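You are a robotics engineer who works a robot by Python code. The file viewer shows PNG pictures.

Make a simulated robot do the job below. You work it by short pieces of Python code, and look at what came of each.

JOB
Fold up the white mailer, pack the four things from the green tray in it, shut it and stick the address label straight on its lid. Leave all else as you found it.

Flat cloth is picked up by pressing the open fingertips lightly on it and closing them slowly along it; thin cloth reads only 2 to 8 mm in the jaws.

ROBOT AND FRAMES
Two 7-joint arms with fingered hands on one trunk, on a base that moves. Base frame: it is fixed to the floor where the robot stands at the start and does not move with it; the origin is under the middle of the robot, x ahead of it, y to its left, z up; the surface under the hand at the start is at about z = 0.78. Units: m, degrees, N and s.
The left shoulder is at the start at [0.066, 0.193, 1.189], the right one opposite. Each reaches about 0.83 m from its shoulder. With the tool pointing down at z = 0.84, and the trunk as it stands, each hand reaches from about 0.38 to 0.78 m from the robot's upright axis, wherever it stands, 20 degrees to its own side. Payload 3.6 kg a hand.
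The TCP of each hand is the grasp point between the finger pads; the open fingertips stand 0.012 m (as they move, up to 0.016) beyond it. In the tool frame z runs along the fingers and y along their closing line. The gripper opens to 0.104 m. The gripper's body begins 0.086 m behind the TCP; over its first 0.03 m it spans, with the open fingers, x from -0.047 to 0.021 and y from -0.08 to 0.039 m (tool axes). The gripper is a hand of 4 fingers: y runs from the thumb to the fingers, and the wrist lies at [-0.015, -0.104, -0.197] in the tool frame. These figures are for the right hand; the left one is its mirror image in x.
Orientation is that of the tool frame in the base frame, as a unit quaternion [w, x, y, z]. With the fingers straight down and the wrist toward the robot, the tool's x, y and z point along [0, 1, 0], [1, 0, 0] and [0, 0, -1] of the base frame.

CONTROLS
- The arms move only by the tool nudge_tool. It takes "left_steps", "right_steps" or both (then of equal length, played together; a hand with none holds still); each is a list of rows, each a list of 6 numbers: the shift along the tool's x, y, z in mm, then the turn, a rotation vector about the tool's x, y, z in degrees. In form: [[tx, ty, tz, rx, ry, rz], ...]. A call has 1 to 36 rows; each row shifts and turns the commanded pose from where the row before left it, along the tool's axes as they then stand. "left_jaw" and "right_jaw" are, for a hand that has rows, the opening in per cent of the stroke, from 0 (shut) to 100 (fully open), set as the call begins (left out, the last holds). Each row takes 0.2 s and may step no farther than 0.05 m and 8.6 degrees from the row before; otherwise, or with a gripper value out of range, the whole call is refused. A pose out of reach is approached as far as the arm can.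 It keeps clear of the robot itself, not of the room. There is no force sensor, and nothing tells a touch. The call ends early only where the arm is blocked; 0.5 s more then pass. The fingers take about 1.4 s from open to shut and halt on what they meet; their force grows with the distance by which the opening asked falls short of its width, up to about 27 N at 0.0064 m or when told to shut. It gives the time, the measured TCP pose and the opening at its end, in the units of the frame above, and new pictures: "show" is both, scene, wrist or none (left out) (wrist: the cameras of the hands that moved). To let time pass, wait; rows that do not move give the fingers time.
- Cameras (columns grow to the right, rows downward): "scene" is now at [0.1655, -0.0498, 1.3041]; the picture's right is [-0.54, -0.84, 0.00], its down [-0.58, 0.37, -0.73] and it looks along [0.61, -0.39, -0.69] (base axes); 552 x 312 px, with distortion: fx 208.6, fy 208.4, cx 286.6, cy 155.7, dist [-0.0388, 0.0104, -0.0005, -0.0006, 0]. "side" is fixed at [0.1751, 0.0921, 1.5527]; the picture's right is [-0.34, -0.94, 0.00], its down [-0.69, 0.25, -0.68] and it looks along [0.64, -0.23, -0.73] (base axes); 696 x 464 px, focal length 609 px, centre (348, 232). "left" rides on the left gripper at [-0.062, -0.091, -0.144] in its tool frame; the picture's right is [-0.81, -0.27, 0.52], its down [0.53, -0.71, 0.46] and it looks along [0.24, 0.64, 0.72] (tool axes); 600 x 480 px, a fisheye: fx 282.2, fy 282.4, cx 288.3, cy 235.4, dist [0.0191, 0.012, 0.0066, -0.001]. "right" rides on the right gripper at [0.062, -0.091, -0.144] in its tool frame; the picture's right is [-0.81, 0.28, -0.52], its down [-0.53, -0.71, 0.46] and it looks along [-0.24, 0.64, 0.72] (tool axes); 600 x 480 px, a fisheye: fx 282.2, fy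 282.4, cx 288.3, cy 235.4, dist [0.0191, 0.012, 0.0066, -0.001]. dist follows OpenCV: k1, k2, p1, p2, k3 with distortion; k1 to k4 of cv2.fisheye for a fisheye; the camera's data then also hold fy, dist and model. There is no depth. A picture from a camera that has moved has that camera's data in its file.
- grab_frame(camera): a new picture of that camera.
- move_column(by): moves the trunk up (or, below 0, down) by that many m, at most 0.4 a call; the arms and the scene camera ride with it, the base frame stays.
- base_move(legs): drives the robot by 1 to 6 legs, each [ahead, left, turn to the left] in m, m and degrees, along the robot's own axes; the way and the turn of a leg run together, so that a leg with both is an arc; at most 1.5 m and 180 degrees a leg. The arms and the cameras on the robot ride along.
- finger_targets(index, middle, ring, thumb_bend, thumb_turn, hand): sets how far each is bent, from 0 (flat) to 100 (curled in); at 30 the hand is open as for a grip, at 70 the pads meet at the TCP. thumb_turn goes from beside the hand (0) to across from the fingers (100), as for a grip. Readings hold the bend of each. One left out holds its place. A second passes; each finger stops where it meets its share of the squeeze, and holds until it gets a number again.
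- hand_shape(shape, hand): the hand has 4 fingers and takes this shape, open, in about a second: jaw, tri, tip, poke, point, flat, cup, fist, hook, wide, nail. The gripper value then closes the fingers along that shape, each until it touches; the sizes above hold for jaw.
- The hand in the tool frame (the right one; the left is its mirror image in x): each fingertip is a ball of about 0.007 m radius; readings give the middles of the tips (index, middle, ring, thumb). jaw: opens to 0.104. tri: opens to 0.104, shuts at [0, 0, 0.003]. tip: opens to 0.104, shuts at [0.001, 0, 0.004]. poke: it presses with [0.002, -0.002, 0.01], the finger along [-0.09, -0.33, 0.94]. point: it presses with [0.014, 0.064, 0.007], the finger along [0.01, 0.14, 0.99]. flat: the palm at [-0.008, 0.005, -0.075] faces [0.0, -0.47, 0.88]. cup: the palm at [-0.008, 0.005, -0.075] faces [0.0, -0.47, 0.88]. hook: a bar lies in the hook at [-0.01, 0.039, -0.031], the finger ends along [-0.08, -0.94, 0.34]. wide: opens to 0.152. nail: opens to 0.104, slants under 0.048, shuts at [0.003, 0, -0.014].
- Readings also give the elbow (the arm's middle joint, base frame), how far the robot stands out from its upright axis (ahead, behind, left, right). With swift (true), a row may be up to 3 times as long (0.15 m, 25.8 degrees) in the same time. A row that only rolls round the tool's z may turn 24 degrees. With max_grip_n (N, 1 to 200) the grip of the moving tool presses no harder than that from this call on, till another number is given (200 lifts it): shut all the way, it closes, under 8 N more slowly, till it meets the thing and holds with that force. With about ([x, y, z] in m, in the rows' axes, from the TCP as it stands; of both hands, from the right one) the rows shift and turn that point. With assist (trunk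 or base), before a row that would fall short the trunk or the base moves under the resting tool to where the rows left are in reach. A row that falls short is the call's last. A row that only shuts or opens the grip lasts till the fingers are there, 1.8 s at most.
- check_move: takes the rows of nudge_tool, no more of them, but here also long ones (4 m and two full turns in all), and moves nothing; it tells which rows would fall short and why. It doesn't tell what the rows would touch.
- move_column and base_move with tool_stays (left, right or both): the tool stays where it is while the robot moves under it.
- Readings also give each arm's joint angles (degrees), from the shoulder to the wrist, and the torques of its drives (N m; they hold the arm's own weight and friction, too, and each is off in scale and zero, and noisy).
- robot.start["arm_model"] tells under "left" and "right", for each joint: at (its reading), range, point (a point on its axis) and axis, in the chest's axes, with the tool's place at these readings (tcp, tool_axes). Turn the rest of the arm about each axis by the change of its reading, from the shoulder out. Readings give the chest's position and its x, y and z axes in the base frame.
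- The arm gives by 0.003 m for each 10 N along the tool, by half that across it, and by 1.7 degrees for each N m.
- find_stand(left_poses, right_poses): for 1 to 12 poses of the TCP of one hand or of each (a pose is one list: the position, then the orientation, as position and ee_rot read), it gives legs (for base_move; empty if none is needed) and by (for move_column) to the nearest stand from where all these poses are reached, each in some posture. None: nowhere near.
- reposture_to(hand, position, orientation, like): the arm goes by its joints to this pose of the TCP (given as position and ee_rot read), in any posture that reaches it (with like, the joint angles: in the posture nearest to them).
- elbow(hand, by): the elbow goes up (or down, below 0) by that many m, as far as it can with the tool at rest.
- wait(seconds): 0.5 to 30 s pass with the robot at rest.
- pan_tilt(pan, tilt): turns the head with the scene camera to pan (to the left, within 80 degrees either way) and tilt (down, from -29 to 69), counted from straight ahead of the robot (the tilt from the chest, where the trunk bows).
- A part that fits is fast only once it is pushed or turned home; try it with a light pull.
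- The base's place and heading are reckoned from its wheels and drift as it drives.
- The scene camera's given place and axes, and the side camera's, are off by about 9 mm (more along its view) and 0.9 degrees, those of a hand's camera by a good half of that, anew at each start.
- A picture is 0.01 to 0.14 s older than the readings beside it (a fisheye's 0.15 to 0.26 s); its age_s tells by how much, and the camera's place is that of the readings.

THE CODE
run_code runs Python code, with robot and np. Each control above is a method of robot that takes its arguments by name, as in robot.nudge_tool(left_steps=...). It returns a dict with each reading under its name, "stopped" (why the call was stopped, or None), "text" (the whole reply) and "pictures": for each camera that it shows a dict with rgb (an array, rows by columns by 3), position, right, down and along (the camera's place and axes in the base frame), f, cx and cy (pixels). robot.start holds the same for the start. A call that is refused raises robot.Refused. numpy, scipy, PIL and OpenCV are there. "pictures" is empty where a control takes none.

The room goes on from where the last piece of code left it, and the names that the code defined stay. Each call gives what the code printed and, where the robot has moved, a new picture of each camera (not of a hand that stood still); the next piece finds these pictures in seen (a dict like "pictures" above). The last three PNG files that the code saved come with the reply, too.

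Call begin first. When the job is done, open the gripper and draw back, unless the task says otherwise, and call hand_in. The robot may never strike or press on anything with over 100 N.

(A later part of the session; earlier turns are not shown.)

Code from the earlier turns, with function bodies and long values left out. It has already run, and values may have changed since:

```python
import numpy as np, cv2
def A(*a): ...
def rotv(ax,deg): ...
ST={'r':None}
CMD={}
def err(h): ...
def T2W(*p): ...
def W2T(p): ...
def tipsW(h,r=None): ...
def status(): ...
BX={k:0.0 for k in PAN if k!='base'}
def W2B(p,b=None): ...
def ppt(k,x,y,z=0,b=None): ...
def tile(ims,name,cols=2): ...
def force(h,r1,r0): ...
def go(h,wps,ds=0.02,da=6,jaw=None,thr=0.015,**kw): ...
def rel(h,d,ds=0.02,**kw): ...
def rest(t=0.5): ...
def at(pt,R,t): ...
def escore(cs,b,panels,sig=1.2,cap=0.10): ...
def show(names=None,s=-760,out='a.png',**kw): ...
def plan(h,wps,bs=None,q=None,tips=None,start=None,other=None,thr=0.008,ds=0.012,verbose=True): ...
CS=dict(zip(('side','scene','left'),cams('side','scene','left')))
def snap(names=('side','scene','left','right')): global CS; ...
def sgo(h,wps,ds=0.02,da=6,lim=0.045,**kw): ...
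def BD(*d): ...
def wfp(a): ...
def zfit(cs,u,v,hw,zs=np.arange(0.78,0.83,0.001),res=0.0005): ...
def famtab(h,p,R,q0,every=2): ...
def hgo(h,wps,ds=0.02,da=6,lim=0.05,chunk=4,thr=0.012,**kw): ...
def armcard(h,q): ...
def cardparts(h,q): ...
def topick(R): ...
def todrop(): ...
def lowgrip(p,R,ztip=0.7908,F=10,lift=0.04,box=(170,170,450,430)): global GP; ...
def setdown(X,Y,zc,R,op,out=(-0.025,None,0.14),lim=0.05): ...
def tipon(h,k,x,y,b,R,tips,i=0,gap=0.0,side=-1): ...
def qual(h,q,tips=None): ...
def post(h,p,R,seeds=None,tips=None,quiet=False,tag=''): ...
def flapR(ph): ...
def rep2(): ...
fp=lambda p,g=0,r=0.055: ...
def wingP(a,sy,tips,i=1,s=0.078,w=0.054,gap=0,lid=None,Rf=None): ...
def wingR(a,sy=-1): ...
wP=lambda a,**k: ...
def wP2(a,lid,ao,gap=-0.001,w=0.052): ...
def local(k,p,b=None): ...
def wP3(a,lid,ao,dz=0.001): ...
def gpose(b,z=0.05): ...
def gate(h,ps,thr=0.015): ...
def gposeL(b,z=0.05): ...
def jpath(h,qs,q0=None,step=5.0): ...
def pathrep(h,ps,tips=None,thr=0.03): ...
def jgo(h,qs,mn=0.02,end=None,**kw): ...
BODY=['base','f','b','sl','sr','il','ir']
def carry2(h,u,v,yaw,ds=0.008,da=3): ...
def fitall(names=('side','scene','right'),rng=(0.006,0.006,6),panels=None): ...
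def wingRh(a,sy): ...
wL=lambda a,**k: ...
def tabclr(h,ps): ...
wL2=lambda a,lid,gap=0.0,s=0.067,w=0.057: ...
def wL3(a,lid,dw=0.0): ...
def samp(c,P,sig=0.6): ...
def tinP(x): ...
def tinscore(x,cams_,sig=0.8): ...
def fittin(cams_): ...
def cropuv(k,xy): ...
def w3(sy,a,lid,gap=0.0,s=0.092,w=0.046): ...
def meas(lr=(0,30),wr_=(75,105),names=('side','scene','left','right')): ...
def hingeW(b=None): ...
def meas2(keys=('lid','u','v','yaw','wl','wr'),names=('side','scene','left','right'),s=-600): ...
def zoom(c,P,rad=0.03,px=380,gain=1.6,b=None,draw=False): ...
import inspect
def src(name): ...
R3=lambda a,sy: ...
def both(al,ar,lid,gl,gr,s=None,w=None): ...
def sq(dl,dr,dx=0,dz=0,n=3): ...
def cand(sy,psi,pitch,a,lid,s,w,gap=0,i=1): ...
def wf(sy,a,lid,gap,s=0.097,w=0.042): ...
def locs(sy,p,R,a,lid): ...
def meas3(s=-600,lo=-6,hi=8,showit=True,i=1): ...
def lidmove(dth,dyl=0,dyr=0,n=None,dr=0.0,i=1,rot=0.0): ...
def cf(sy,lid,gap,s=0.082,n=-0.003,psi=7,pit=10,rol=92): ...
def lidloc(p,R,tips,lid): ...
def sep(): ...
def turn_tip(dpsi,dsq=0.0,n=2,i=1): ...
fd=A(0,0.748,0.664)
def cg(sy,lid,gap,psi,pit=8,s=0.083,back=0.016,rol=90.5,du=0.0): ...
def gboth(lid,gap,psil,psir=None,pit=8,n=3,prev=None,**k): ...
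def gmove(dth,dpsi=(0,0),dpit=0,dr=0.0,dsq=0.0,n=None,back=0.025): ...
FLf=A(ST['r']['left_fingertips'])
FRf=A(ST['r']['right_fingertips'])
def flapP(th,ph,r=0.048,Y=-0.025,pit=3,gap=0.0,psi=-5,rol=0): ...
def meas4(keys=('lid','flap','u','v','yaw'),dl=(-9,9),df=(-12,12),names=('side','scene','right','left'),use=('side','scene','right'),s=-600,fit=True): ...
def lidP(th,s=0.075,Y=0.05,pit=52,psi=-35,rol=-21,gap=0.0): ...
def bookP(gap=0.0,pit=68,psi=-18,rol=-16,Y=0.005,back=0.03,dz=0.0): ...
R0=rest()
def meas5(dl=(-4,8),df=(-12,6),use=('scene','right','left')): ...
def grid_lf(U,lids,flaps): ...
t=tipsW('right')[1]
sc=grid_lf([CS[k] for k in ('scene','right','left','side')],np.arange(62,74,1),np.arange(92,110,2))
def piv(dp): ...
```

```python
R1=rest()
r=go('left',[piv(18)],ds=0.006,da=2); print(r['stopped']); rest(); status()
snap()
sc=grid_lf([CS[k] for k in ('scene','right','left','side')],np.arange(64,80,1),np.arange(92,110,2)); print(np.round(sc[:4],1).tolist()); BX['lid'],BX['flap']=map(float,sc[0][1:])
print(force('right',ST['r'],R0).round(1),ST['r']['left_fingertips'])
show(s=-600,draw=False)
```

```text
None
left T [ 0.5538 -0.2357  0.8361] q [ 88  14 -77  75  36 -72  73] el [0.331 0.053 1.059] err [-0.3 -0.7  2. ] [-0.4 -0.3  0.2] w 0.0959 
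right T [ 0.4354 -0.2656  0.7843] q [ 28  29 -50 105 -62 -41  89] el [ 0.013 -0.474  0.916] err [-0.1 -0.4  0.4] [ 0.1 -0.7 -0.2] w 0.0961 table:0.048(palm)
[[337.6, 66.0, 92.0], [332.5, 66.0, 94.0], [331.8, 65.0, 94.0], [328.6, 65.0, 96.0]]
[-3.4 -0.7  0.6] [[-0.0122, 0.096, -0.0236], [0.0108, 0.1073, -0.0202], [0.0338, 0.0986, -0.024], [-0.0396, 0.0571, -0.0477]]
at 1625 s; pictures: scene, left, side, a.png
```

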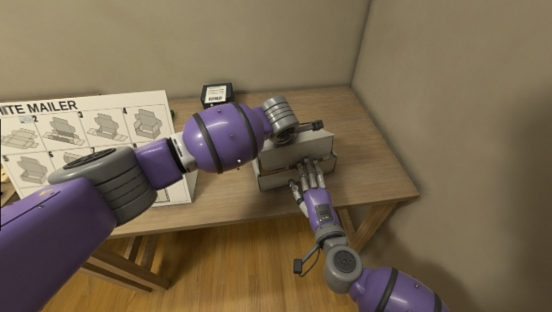

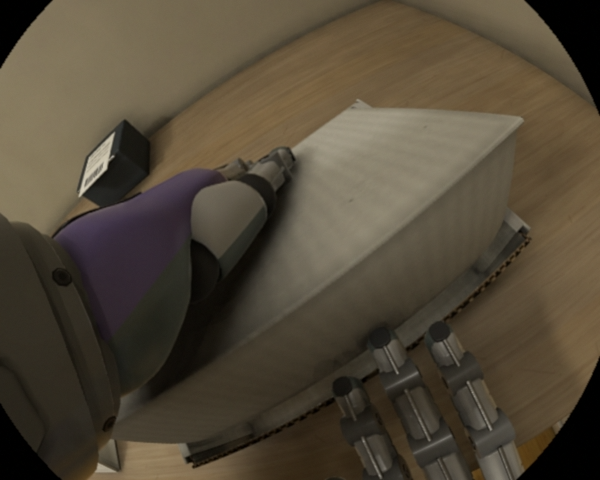

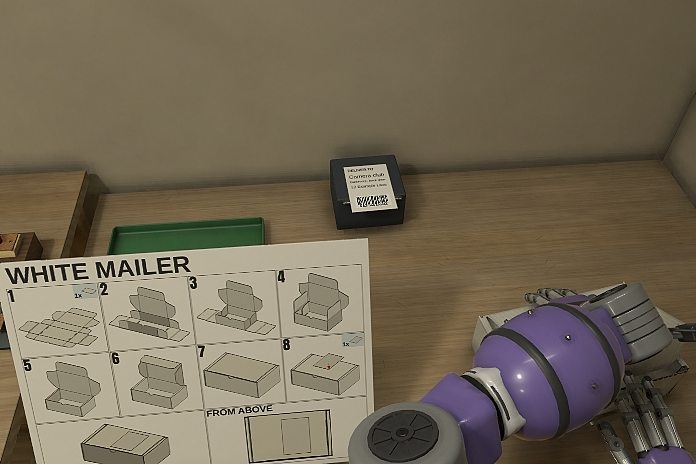

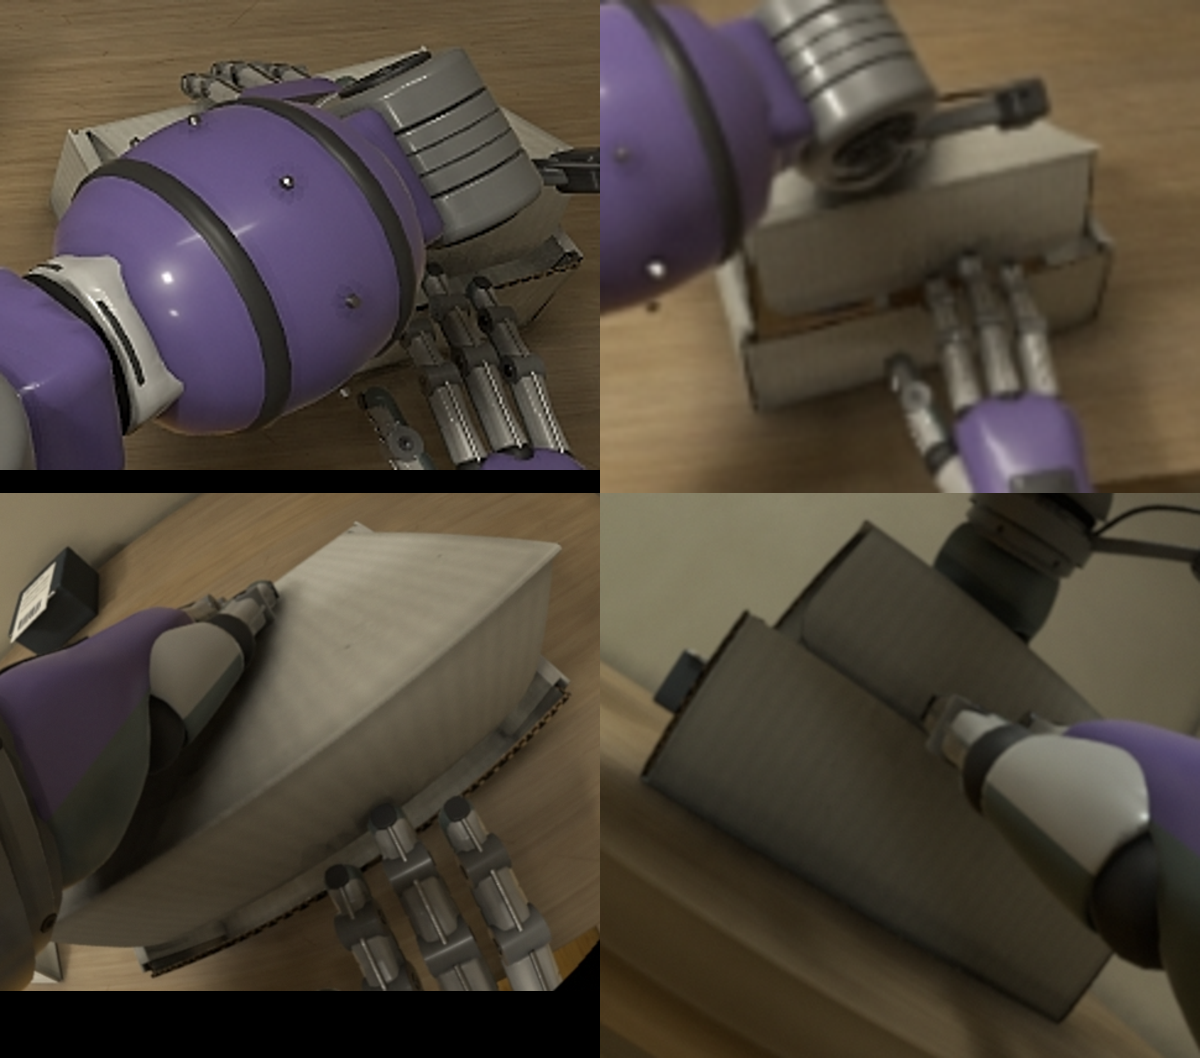

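```python
plan('left',[piv(6),piv(12),piv(18)],tips=FLf)
def lidang(lo=60,hi=92,use=('scene','right')):
    snap(); sc=grid_lf([CS[k] for k in use],np.arange(lo,hi,1),[BX['flap']]); BX['lid']=float(sc[0][1]); return np.round(sc[:3],0).tolist()
BX['flap']=102
for i in range(2):
    r=go('left',[piv(6)],ds=0.006,da=2); rest(); print(r['stopped'],W2T(err('left')[0]).round(1),W2T(err('left')[1]).round(1),lidang(),force('right',ST['r'],R0).round(1))
show(s=-600,draw=False)
```

```text
0 q [ 87  14 -79  77  28 -71  77]    | thumb/lid:-11 thumb_tip/lid:-7 middle/b:-6 middle/lid:-5 index/b:-5 index/lid:-4 ring/lid:-4 ring/b:-2
1 q [ 85  14 -82  78  20 -69  82]   other:35 | palm/lid:-14 thumb/lid:-14 palm/flap:-13 middle/lid:-6 middle/b:-5 index/b:-4 thumb_tip/lid:-4 ring/lid:-4
2 q [ 84  14 -84  78  11 -68  86]   other:26 | palm/flap:-19 palm/lid:-16 index/lid:-7 middle/lid:-6 wrist/flap:-6 middle/b:-5 ring/lid:-4 index/b:-3
None [-0.1 -1.5  3.3] [-0.5 -0.2  0.2] [[230.0, 65.0, 102.0], [225.0, 64.0, 102.0], [203.0, 63.0, 102.0]] [-0.5  0.6 -3.7]
None [-0.7 -0.5  4.8] [-0.8 -0.5  0.1] [[194.0, 71.0, 102.0], [187.0, 70.0, 102.0], [159.0, 68.0, 102.0]] [-2.   0.2 -3.8]
at 1628 s; pictures: scene, left, side, a.png
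```

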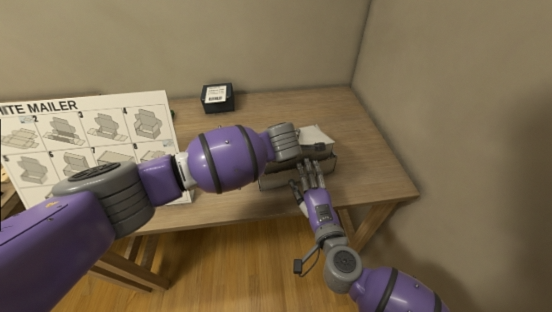

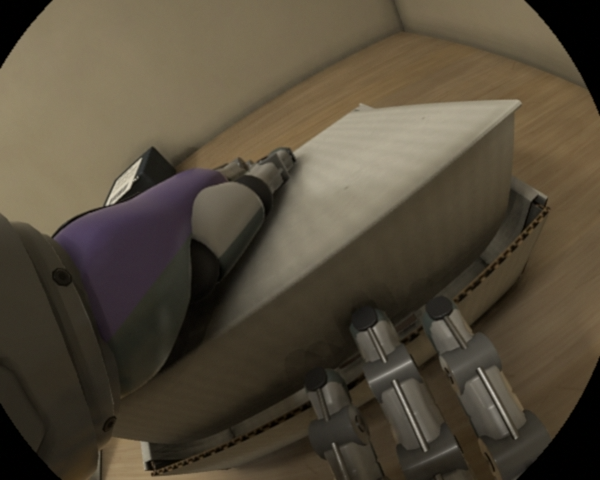

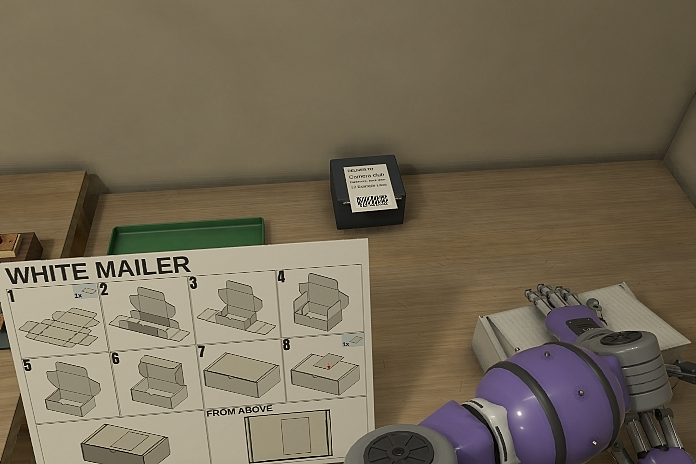

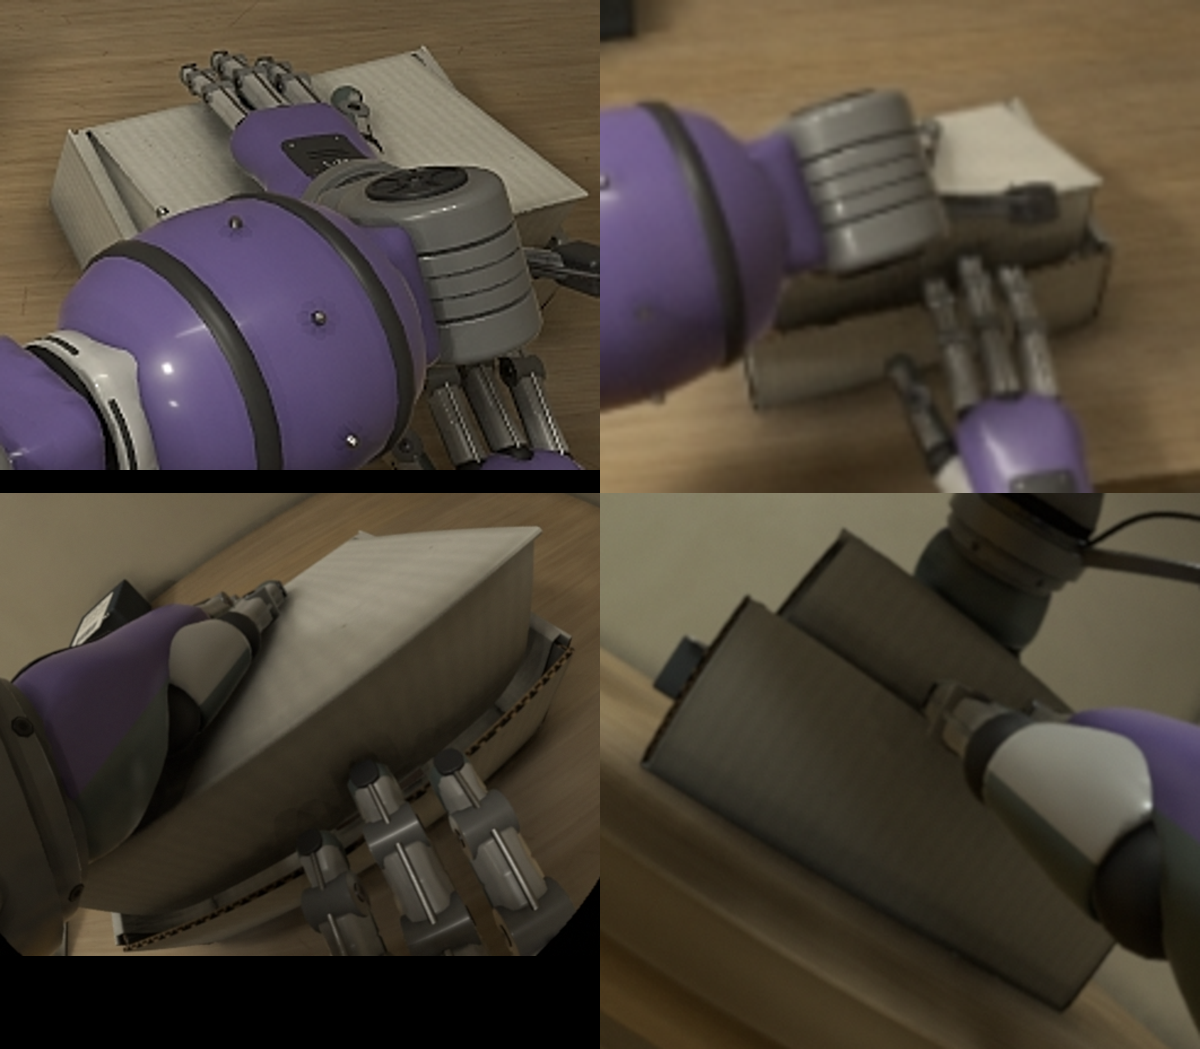

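```python
r=rel('right',BD(-0.012,0,0.004),ds=0.004); r=sgo('right',[(CMD['right'][0]+BD(-0.035,-0.015,0.004),None)],ds=0.01); rest(); status()
print(lidang())
plan('left',[piv(6),piv(12),piv(18)],bs=[{'lid':77},{'lid':83},{'lid':89,'flap':91}],tips=FLf)
show(s=-600,draw=False)
```

```text
left T [ 0.5612 -0.235   0.8186] q [ 84  14 -81  79  19 -69  82] el [0.318 0.058 1.04 ] err [-0.8 -1.   2.6] [-0.6 -0.5 -0. ] w 0.0961 
right T [ 0.3908 -0.2882  0.7931] q [ 22  36 -50 113 -63 -43  91] el [-0.02  -0.503  0.935] err [ 0.1 -2.1  1.2] [ 0.1 -0.2  0. ] w 0.0961 wallR:0.052(upper) table:0.076(palm)
[[170.0, 91.0, 102.0], [169.0, 74.0, 102.0], [166.0, 73.0, 102.0]]
0 q [ 83  14 -83  78  11 -68  86]   other:33 | thumb/lid:-12 thumb_tip/lid:-7 middle/lid:-5 middle/b:-5 ring/lid:-3 index/b:-3 index/lid:-3 palm/lid:-3
1 q [ 81  13 -86  77   2 -68  91]   other:12 | thumb/lid:-12 thumb_tip/lid:-7 middle/lid:-5 middle/b:-4 ring/lid:-3 index/lid:-3 palm/lid:-3 index/b:-3
2 q [ 79  12 -88  75  -6 -67  95]   other:-10 | thumb/lid:-13 thumb_tip/lid:-7 middle/lid:-5 middle/b:-4 ring/lid:-3 palm/lid:-3 index/lid:-3 index/b:-2
at 1631 s; pictures: scene, right, side, a.png
```

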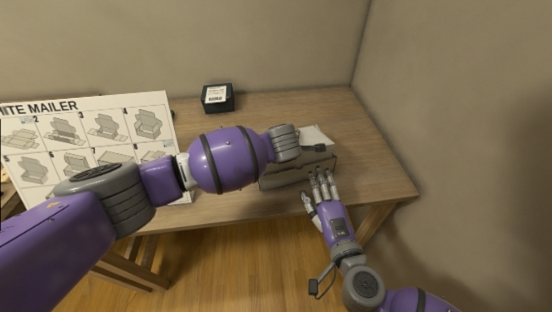

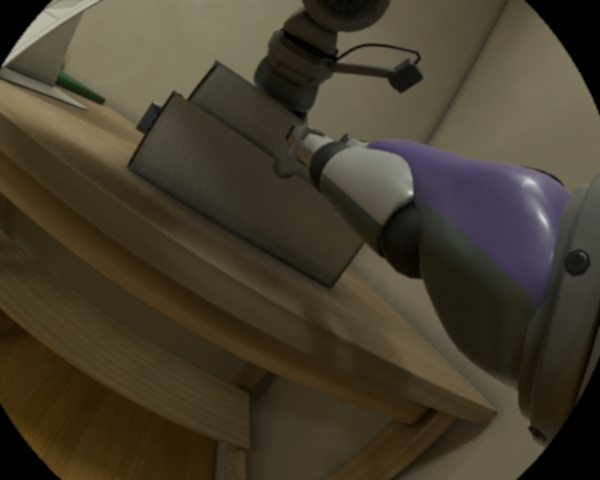

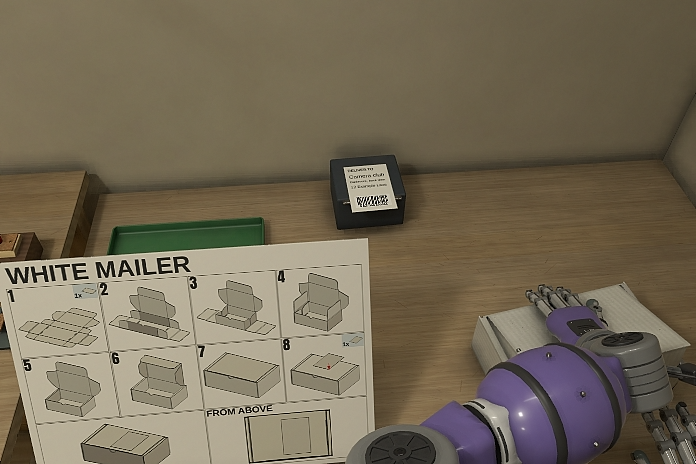

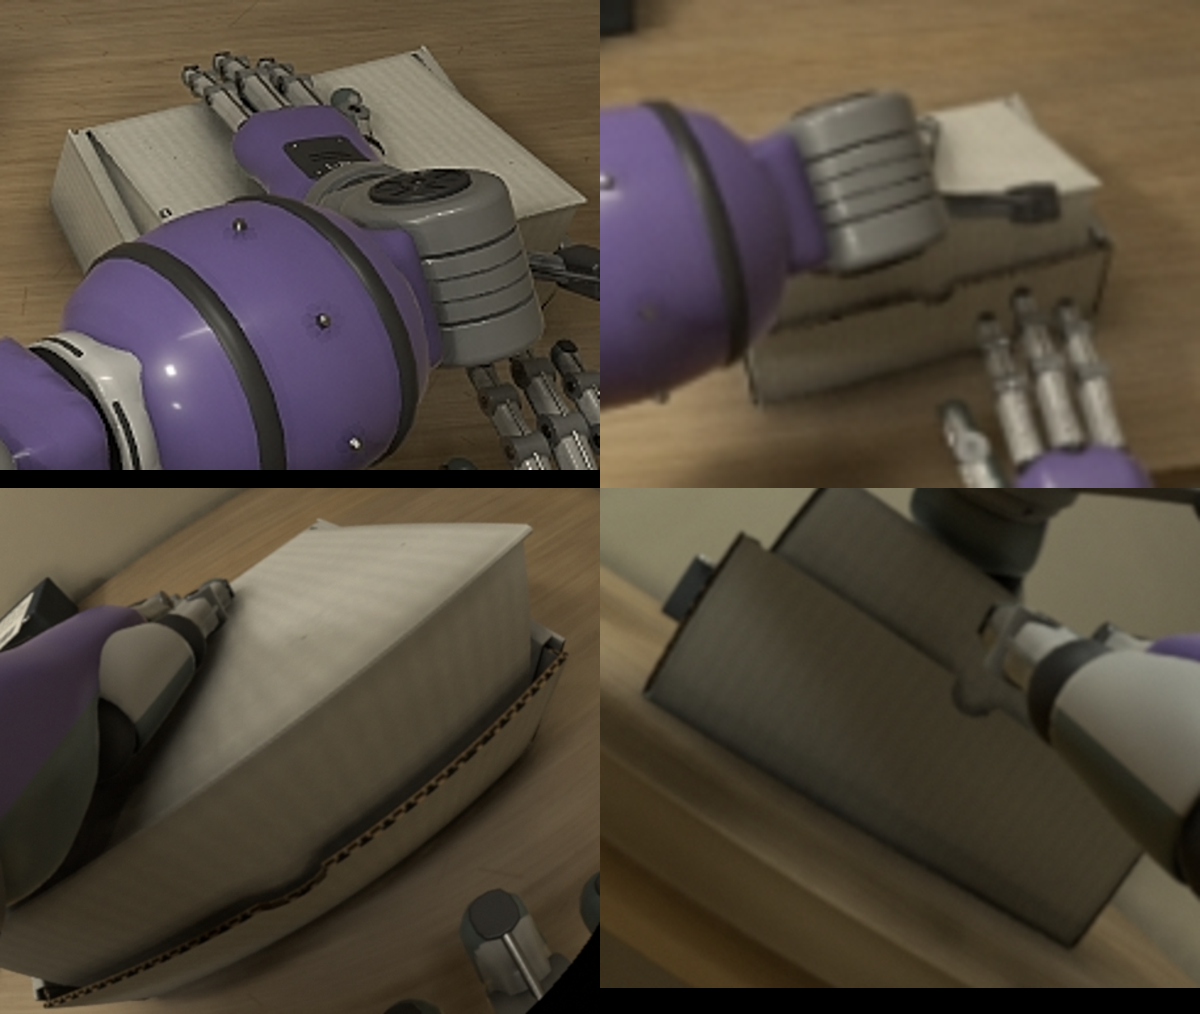

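```python
BX['lid']=73
p=CMD['right'][0]+BD(-0.01,-0.075,0.0); R=rotv(A(0,0,1),-14)@CMD['right'][1]
t=tipsW('right')[1]; p=at(t+BD(-0.012,-0.105,0.0),R,FRf[1])[0]
plan('right',[(p,R)],tips=FRf)
r=sgo('right',[(p,R)],ds=0.012); rest(); status()
plan('left',[piv(6),piv(12),piv(17)],bs=[{'lid':79},{'lid':85},{'lid':90,'flap':91}],tips=FLf)
```

```text
0 q [ 19  39 -42 113 -62 -51  94]  wallR:0.038(upper)  | 
elbow down [-0.1022 -0.369   0.9023]
left T [ 0.5614 -0.2342  0.8182] q [ 84  14 -81  79  19 -69  82] el [0.318 0.058 1.04 ] err [-0.6 -0.2  2.2] [-0.6 -0.5 -0. ] w 0.0001 
right T [ 0.3952 -0.3771  0.7943] q [  2   6  -8 113 -53 -17  57] el [-0.102 -0.357  0.905] err [-0.8 -0.5  0.5] [ 0.1 -0.1 -0. ] w 0.0961 table:0.076(palm)
0 q [ 83  14 -83  78  11 -68  86]    | thumb/lid:-9 thumb_tip/lid:-7 middle/lid:-5 middle/b:-5 ring/lid:-3 index/b:-3 index/lid:-3 ring/b:-1
1 q [ 81  13 -86  77   2 -67  91]    | thumb/lid:-9 thumb_tip/lid:-7 middle/lid:-5 middle/b:-4 ring/lid:-3 index/lid:-3 index/b:-3 ring/b:-1
2 q [ 80  12 -87  75  -5 -67  94]   other:34 | thumb/lid:-9 thumb_tip/lid:-7 middle/lid:-5 middle/b:-4 ring/lid:-3 index/lid:-3 index/b:-3 ring/b:-1
at 1636 s; pictures: scene, right, left, side
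```

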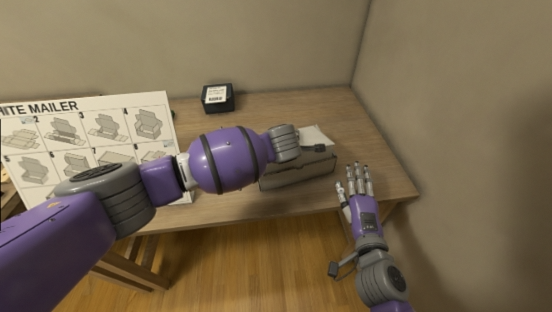

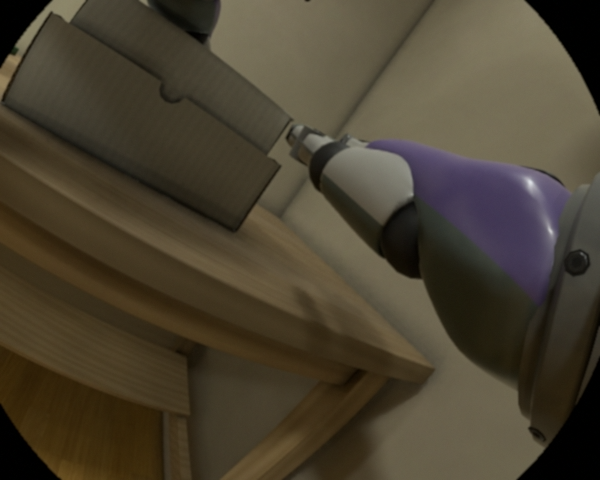

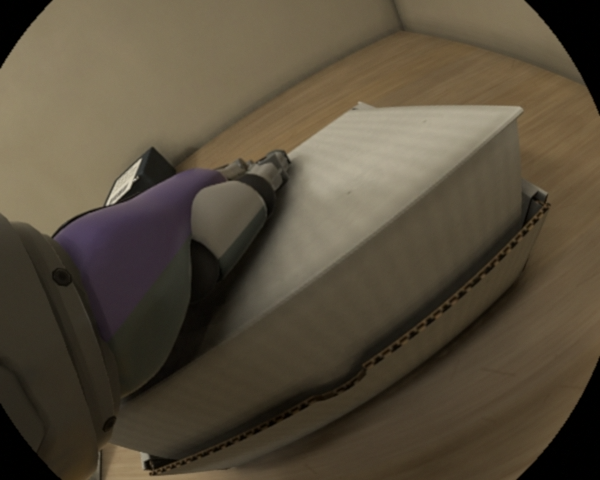

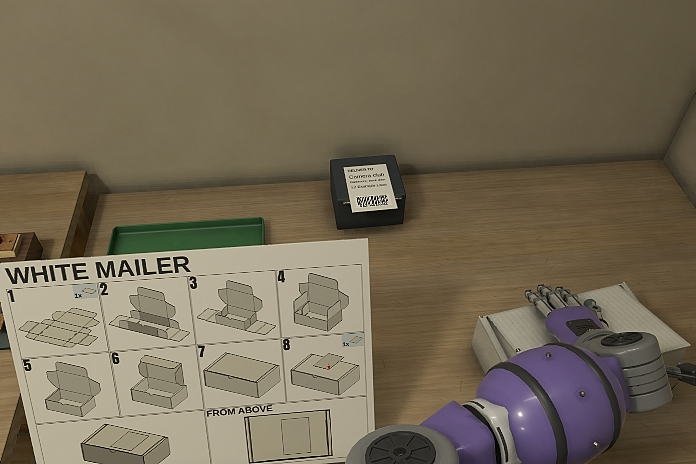

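```python
for i in range(2):
    r=go('left',[piv(6)],ds=0.006,da=2); rest(); print(r['stopped'],W2T(err('left')[0]).round(1),W2T(err('left')[1]).round(1))
BX['flap']=95
print(lidang(76,93)); status()
show(s=-600,draw=False)
```

```text
None [-1.  -0.5  1.7] [-0.3 -0.4 -0.1]
None [-1.6 -1.2  4.5] [-0.2 -0.2 -0.4]
[[235.0, 85.0, 95.0], [204.0, 90.0, 95.0], [182.0, 86.0, 95.0]]
left T [ 0.572  -0.2337  0.8045] q [ 82  14 -86  78   2 -68  91] el [0.311 0.054 1.027] err [-1.6 -1.2  4.5] [-0.2 -0.2 -0.4] w 0.096 
right T [ 0.3951 -0.377   0.7944] q [  2   6  -8 113 -53 -17  57] el [-0.102 -0.357  0.905] err [-0.9 -0.4  0.6] [ 0.  -0.3  0. ] w 0.0961 table:0.076(palm)
at 1639 s; pictures: scene, left, side, a.png
```

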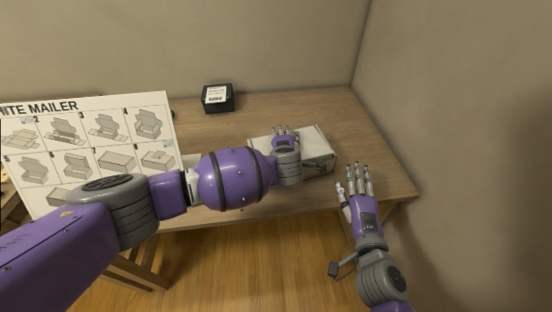

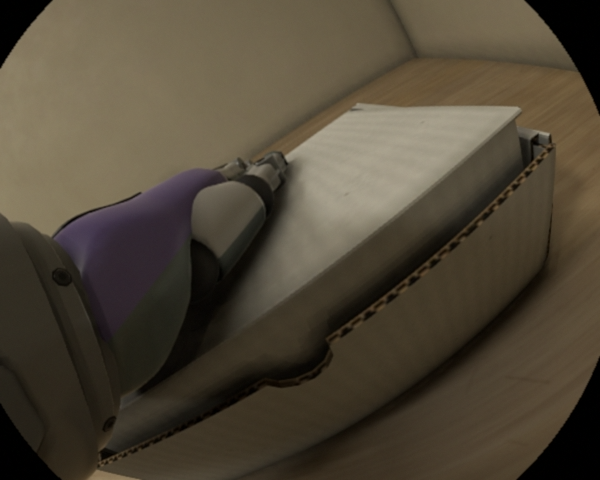

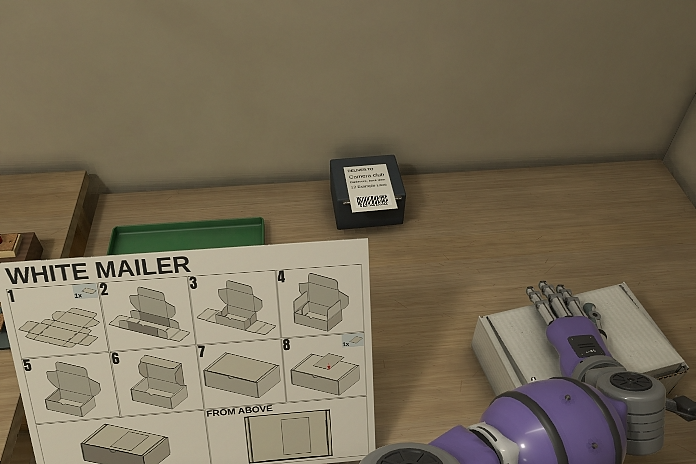

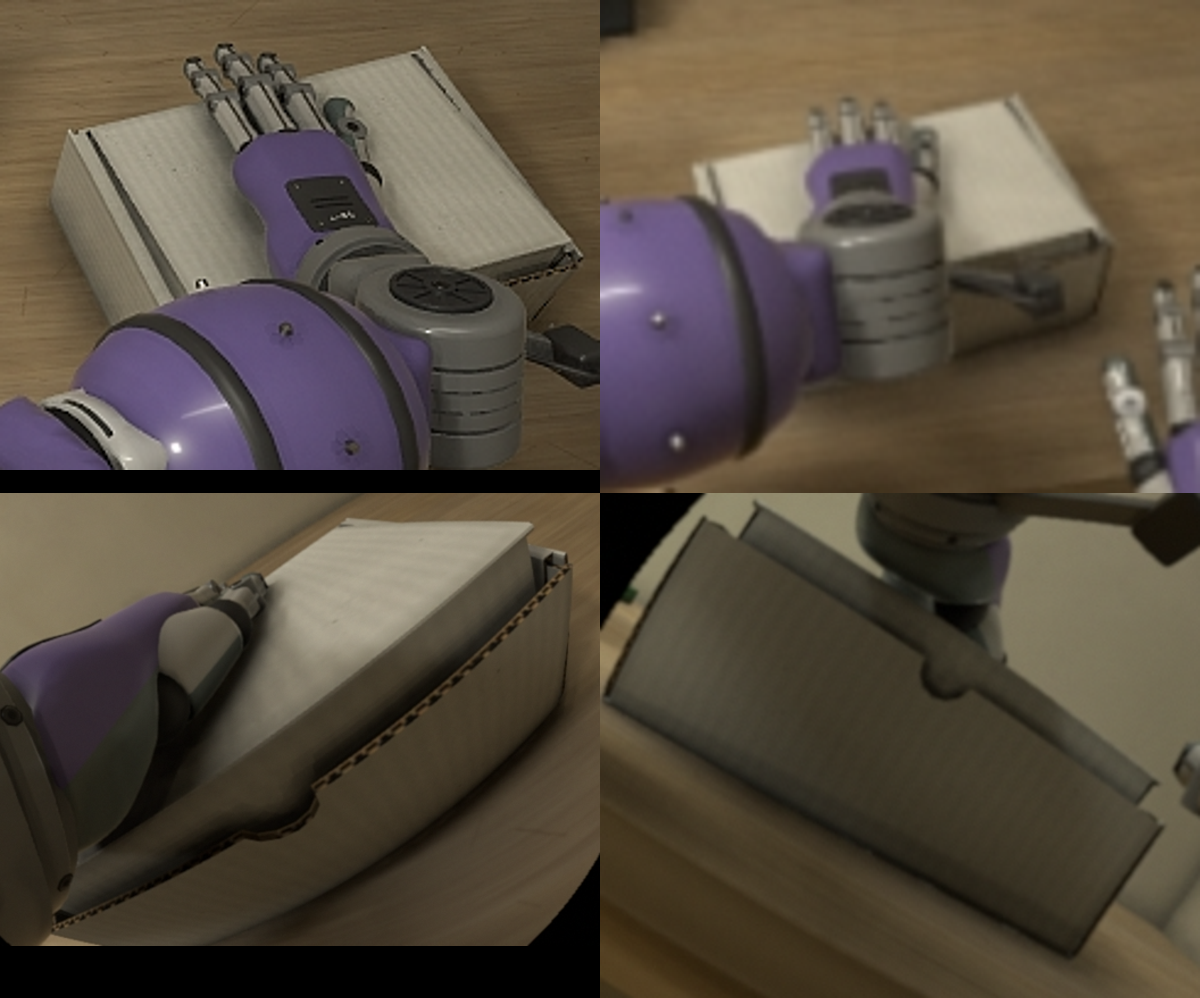

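```python
for i in range(3):
    r=go('left',[piv(2.2)],ds=0.006,da=2); rest(); print(r['stopped'],W2T(err('left')[0]).round(1),W2T(err('left')[1]).round(1))
    if err('left')[0][2]>7.5: break
BX['flap']=91
print(lidang(82,94)); status()
show(s=-600,draw=False)
```

```text
None [-2.5 -1.9  4.1] [-0.6 -0.1 -0.3]
None [-3.4 -3.   2.8] [-0.1 -0.4 -0.1]
None [-3.3 -1.9  3.1] [-0.3 -0.1  0. ]
[[221.0, 91.0, 91.0], [154.0, 93.0, 91.0], [151.0, 92.0, 91.0]]
left T [ 0.5779 -0.2334  0.7955] q [ 79  12 -88  75  -7 -67  96] el [0.304 0.054 1.018] err [-3.3 -1.9  3.1] [-0.3 -0.1  0. ] w 0.0961 table:0.072(palm)
right T [ 0.395  -0.377   0.7944] q [  2   6  -8 113 -53 -17  57] el [-0.102 -0.357  0.905] err [-1.  -0.4  0.6] [ 0.1 -0.1 -0. ] w 0.0961 table:0.076(palm)
at 1643 s; pictures: scene, left, side, a.png
```

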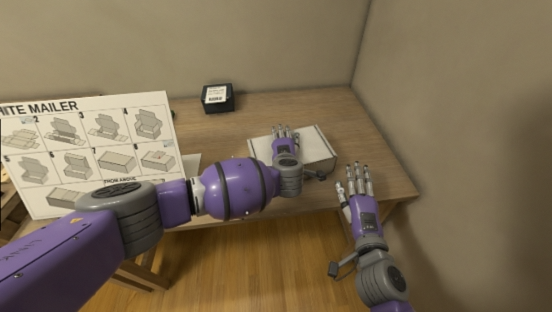

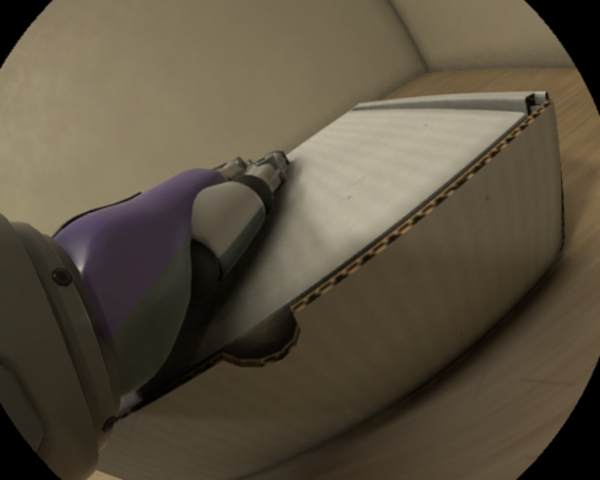

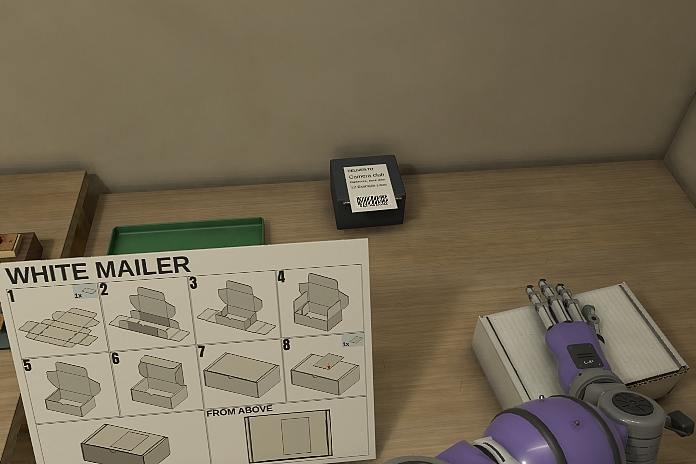

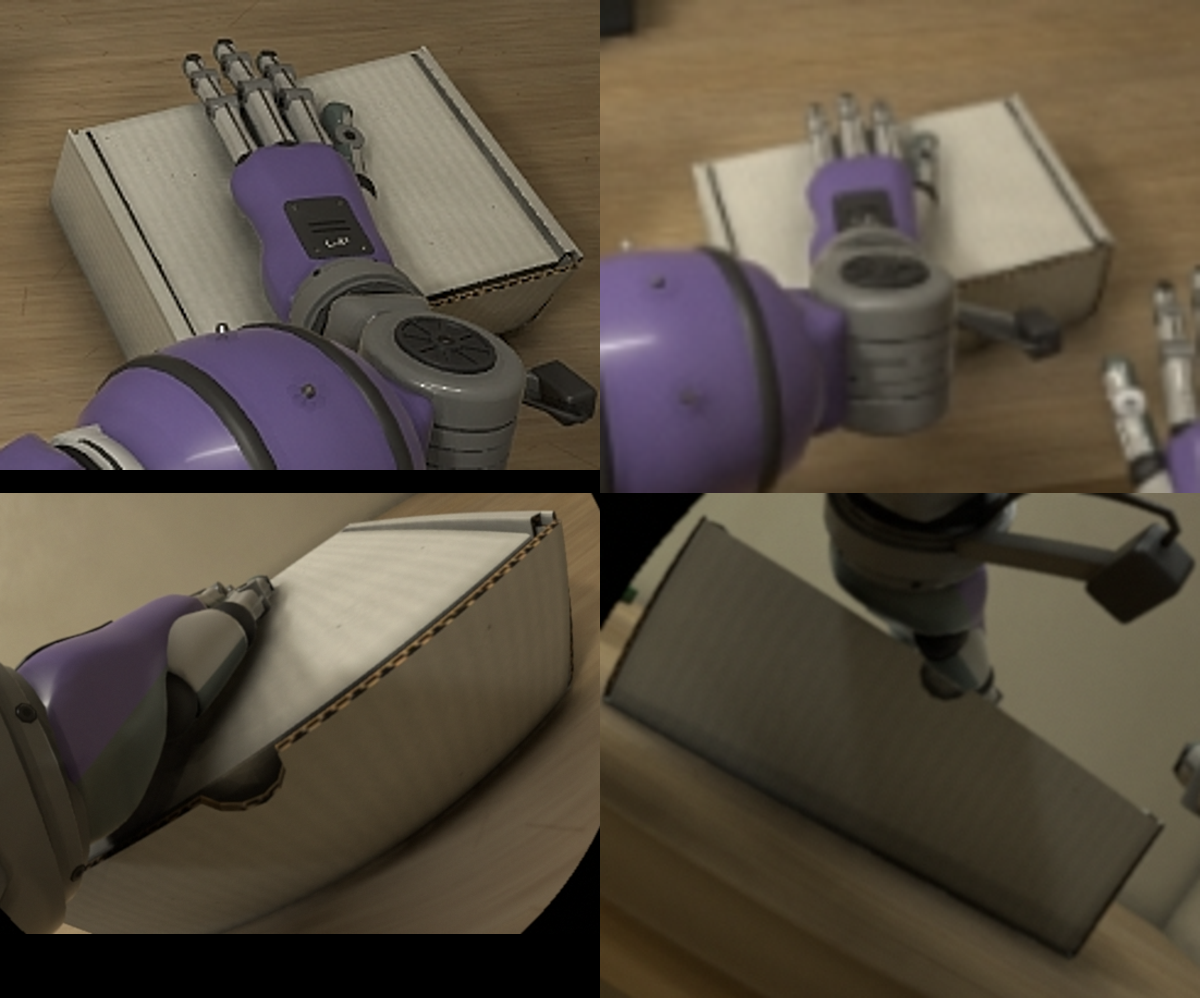

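```python
rest(30.0)
r=go('left',[(piv(-4)[0]+A(0,0,0.006),piv(-4)[1])],ds=0.003,da=1); rest(1.0); print(lidang(78,94))
r=go('left',[(piv(-10)[0]+A(0,0,0.035),piv(-10)[1])],ds=0.008,da=3); rest(3.0); print(lidang(70,94)); status()
show(s=-600,draw=False)
```

```text
[[202.0, 91.0, 91.0], [139.0, 93.0, 91.0], [136.0, 92.0, 91.0]]
[[178.0, 91.0, 91.0], [125.0, 93.0, 91.0], [107.0, 92.0, 91.0]]
left T [ 0.5648 -0.2347  0.8504] q [ 86  16 -81  84  16 -74  82] el [0.324 0.063 1.051] err [-1.3 -1.2 -0.2] [ 0.2 -0.1 -0.3] w 0.0 
right T [ 0.3953 -0.377   0.7941] q [  2   6  -8 113 -53 -17  57] el [-0.1   -0.355  0.901] err [-0.7 -0.4  0.3] [ 0.1 -0.1 -0. ] w 0.0961 table:0.076(palm)
at 1680 s; pictures: scene, left, side, a.png
```

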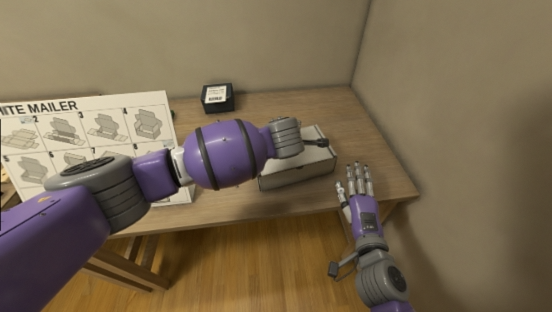

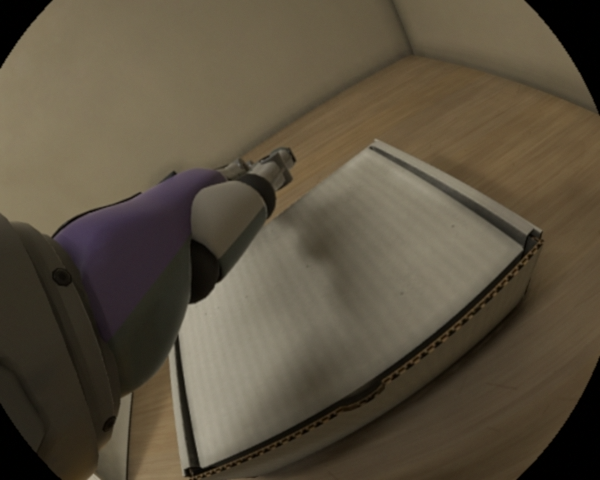

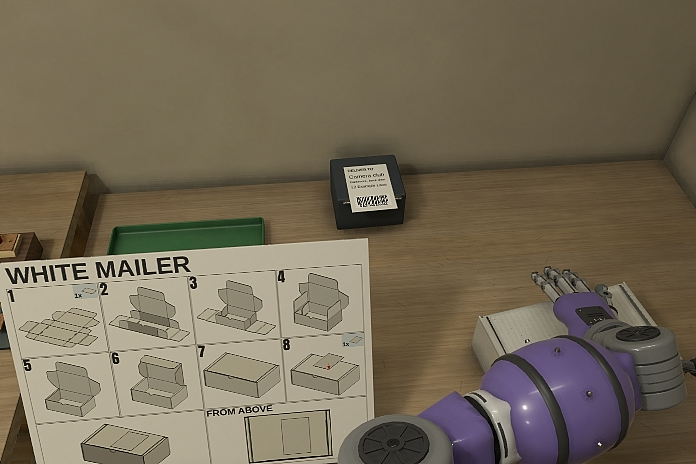

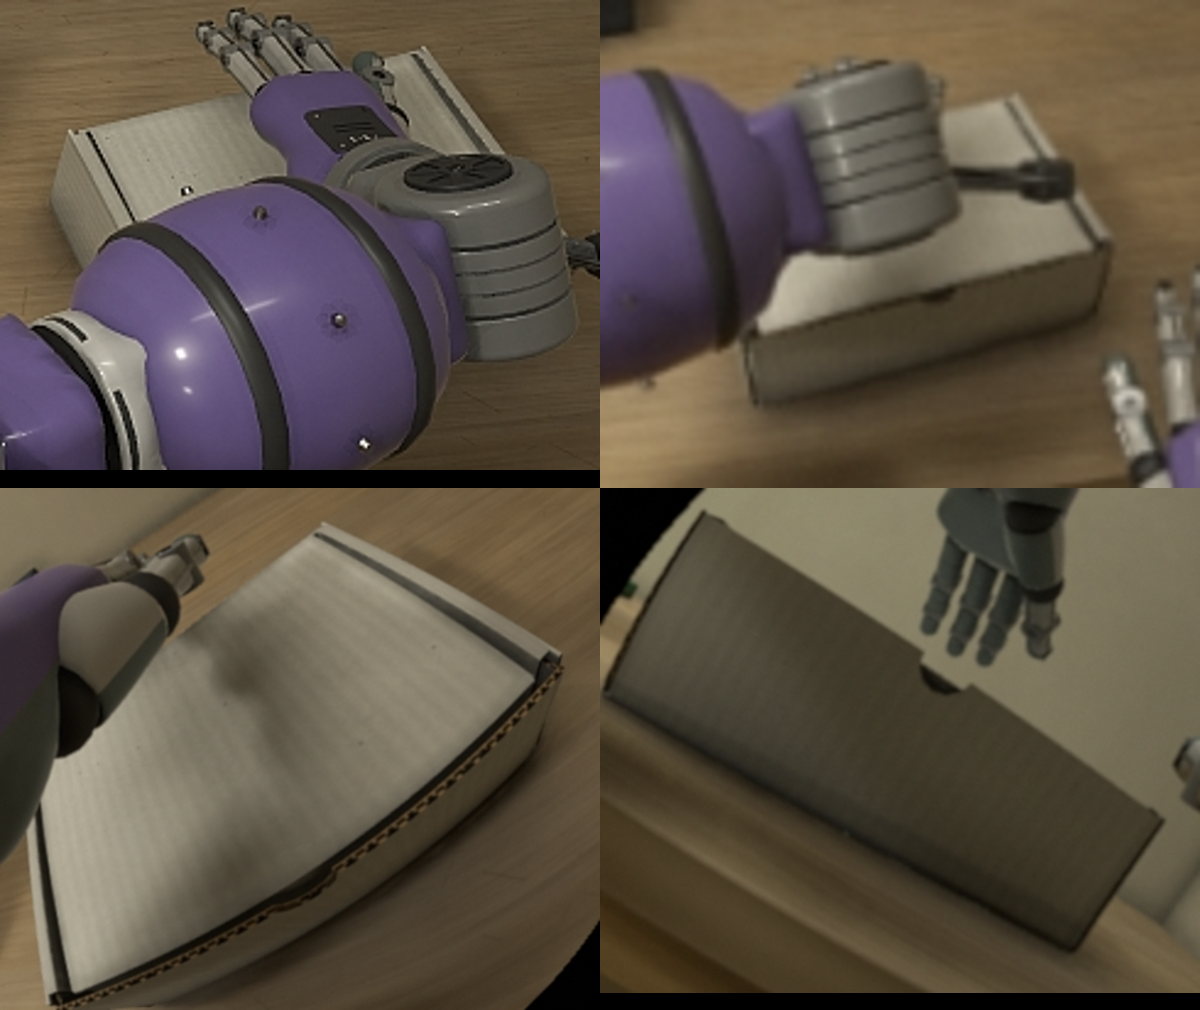

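```python
BX['lid']=91;BX['flap']=89;BX['wl']=89;BX['wr']=89
open('lib24.py','w').write('\n'.join(inspect.getsource(globals()[n]) for n in ('src','sq','sep','cf','cg','gmove','flapP','lidP','bookP','piv','lidang','grid_lf','meas4','meas5','lidloc')))
snap()
PLb=T2W(A(0.90,0.005,0.85))
ims=[zoom(CS['side'],PLb,0.1,px=600,gain=1.3),zoom(CS['scene'],PLb,0.1,px=600,gain=1.3)]
from PIL import Image
a=Image.fromarray(CS['side']['rgb']).crop((190,320,380,464)).resize((950,720),Image.LANCZOS); a.save('b.png')
tile(ims,'a.png')
import os; print([f for f in os.listdir('.') if f.endswith('.png')][:80])
```

```text
['a.png', 'c.png', 'o1.png', 'o.png', 'b.png']
at 1680 s; pictures: b.png, a.png
```

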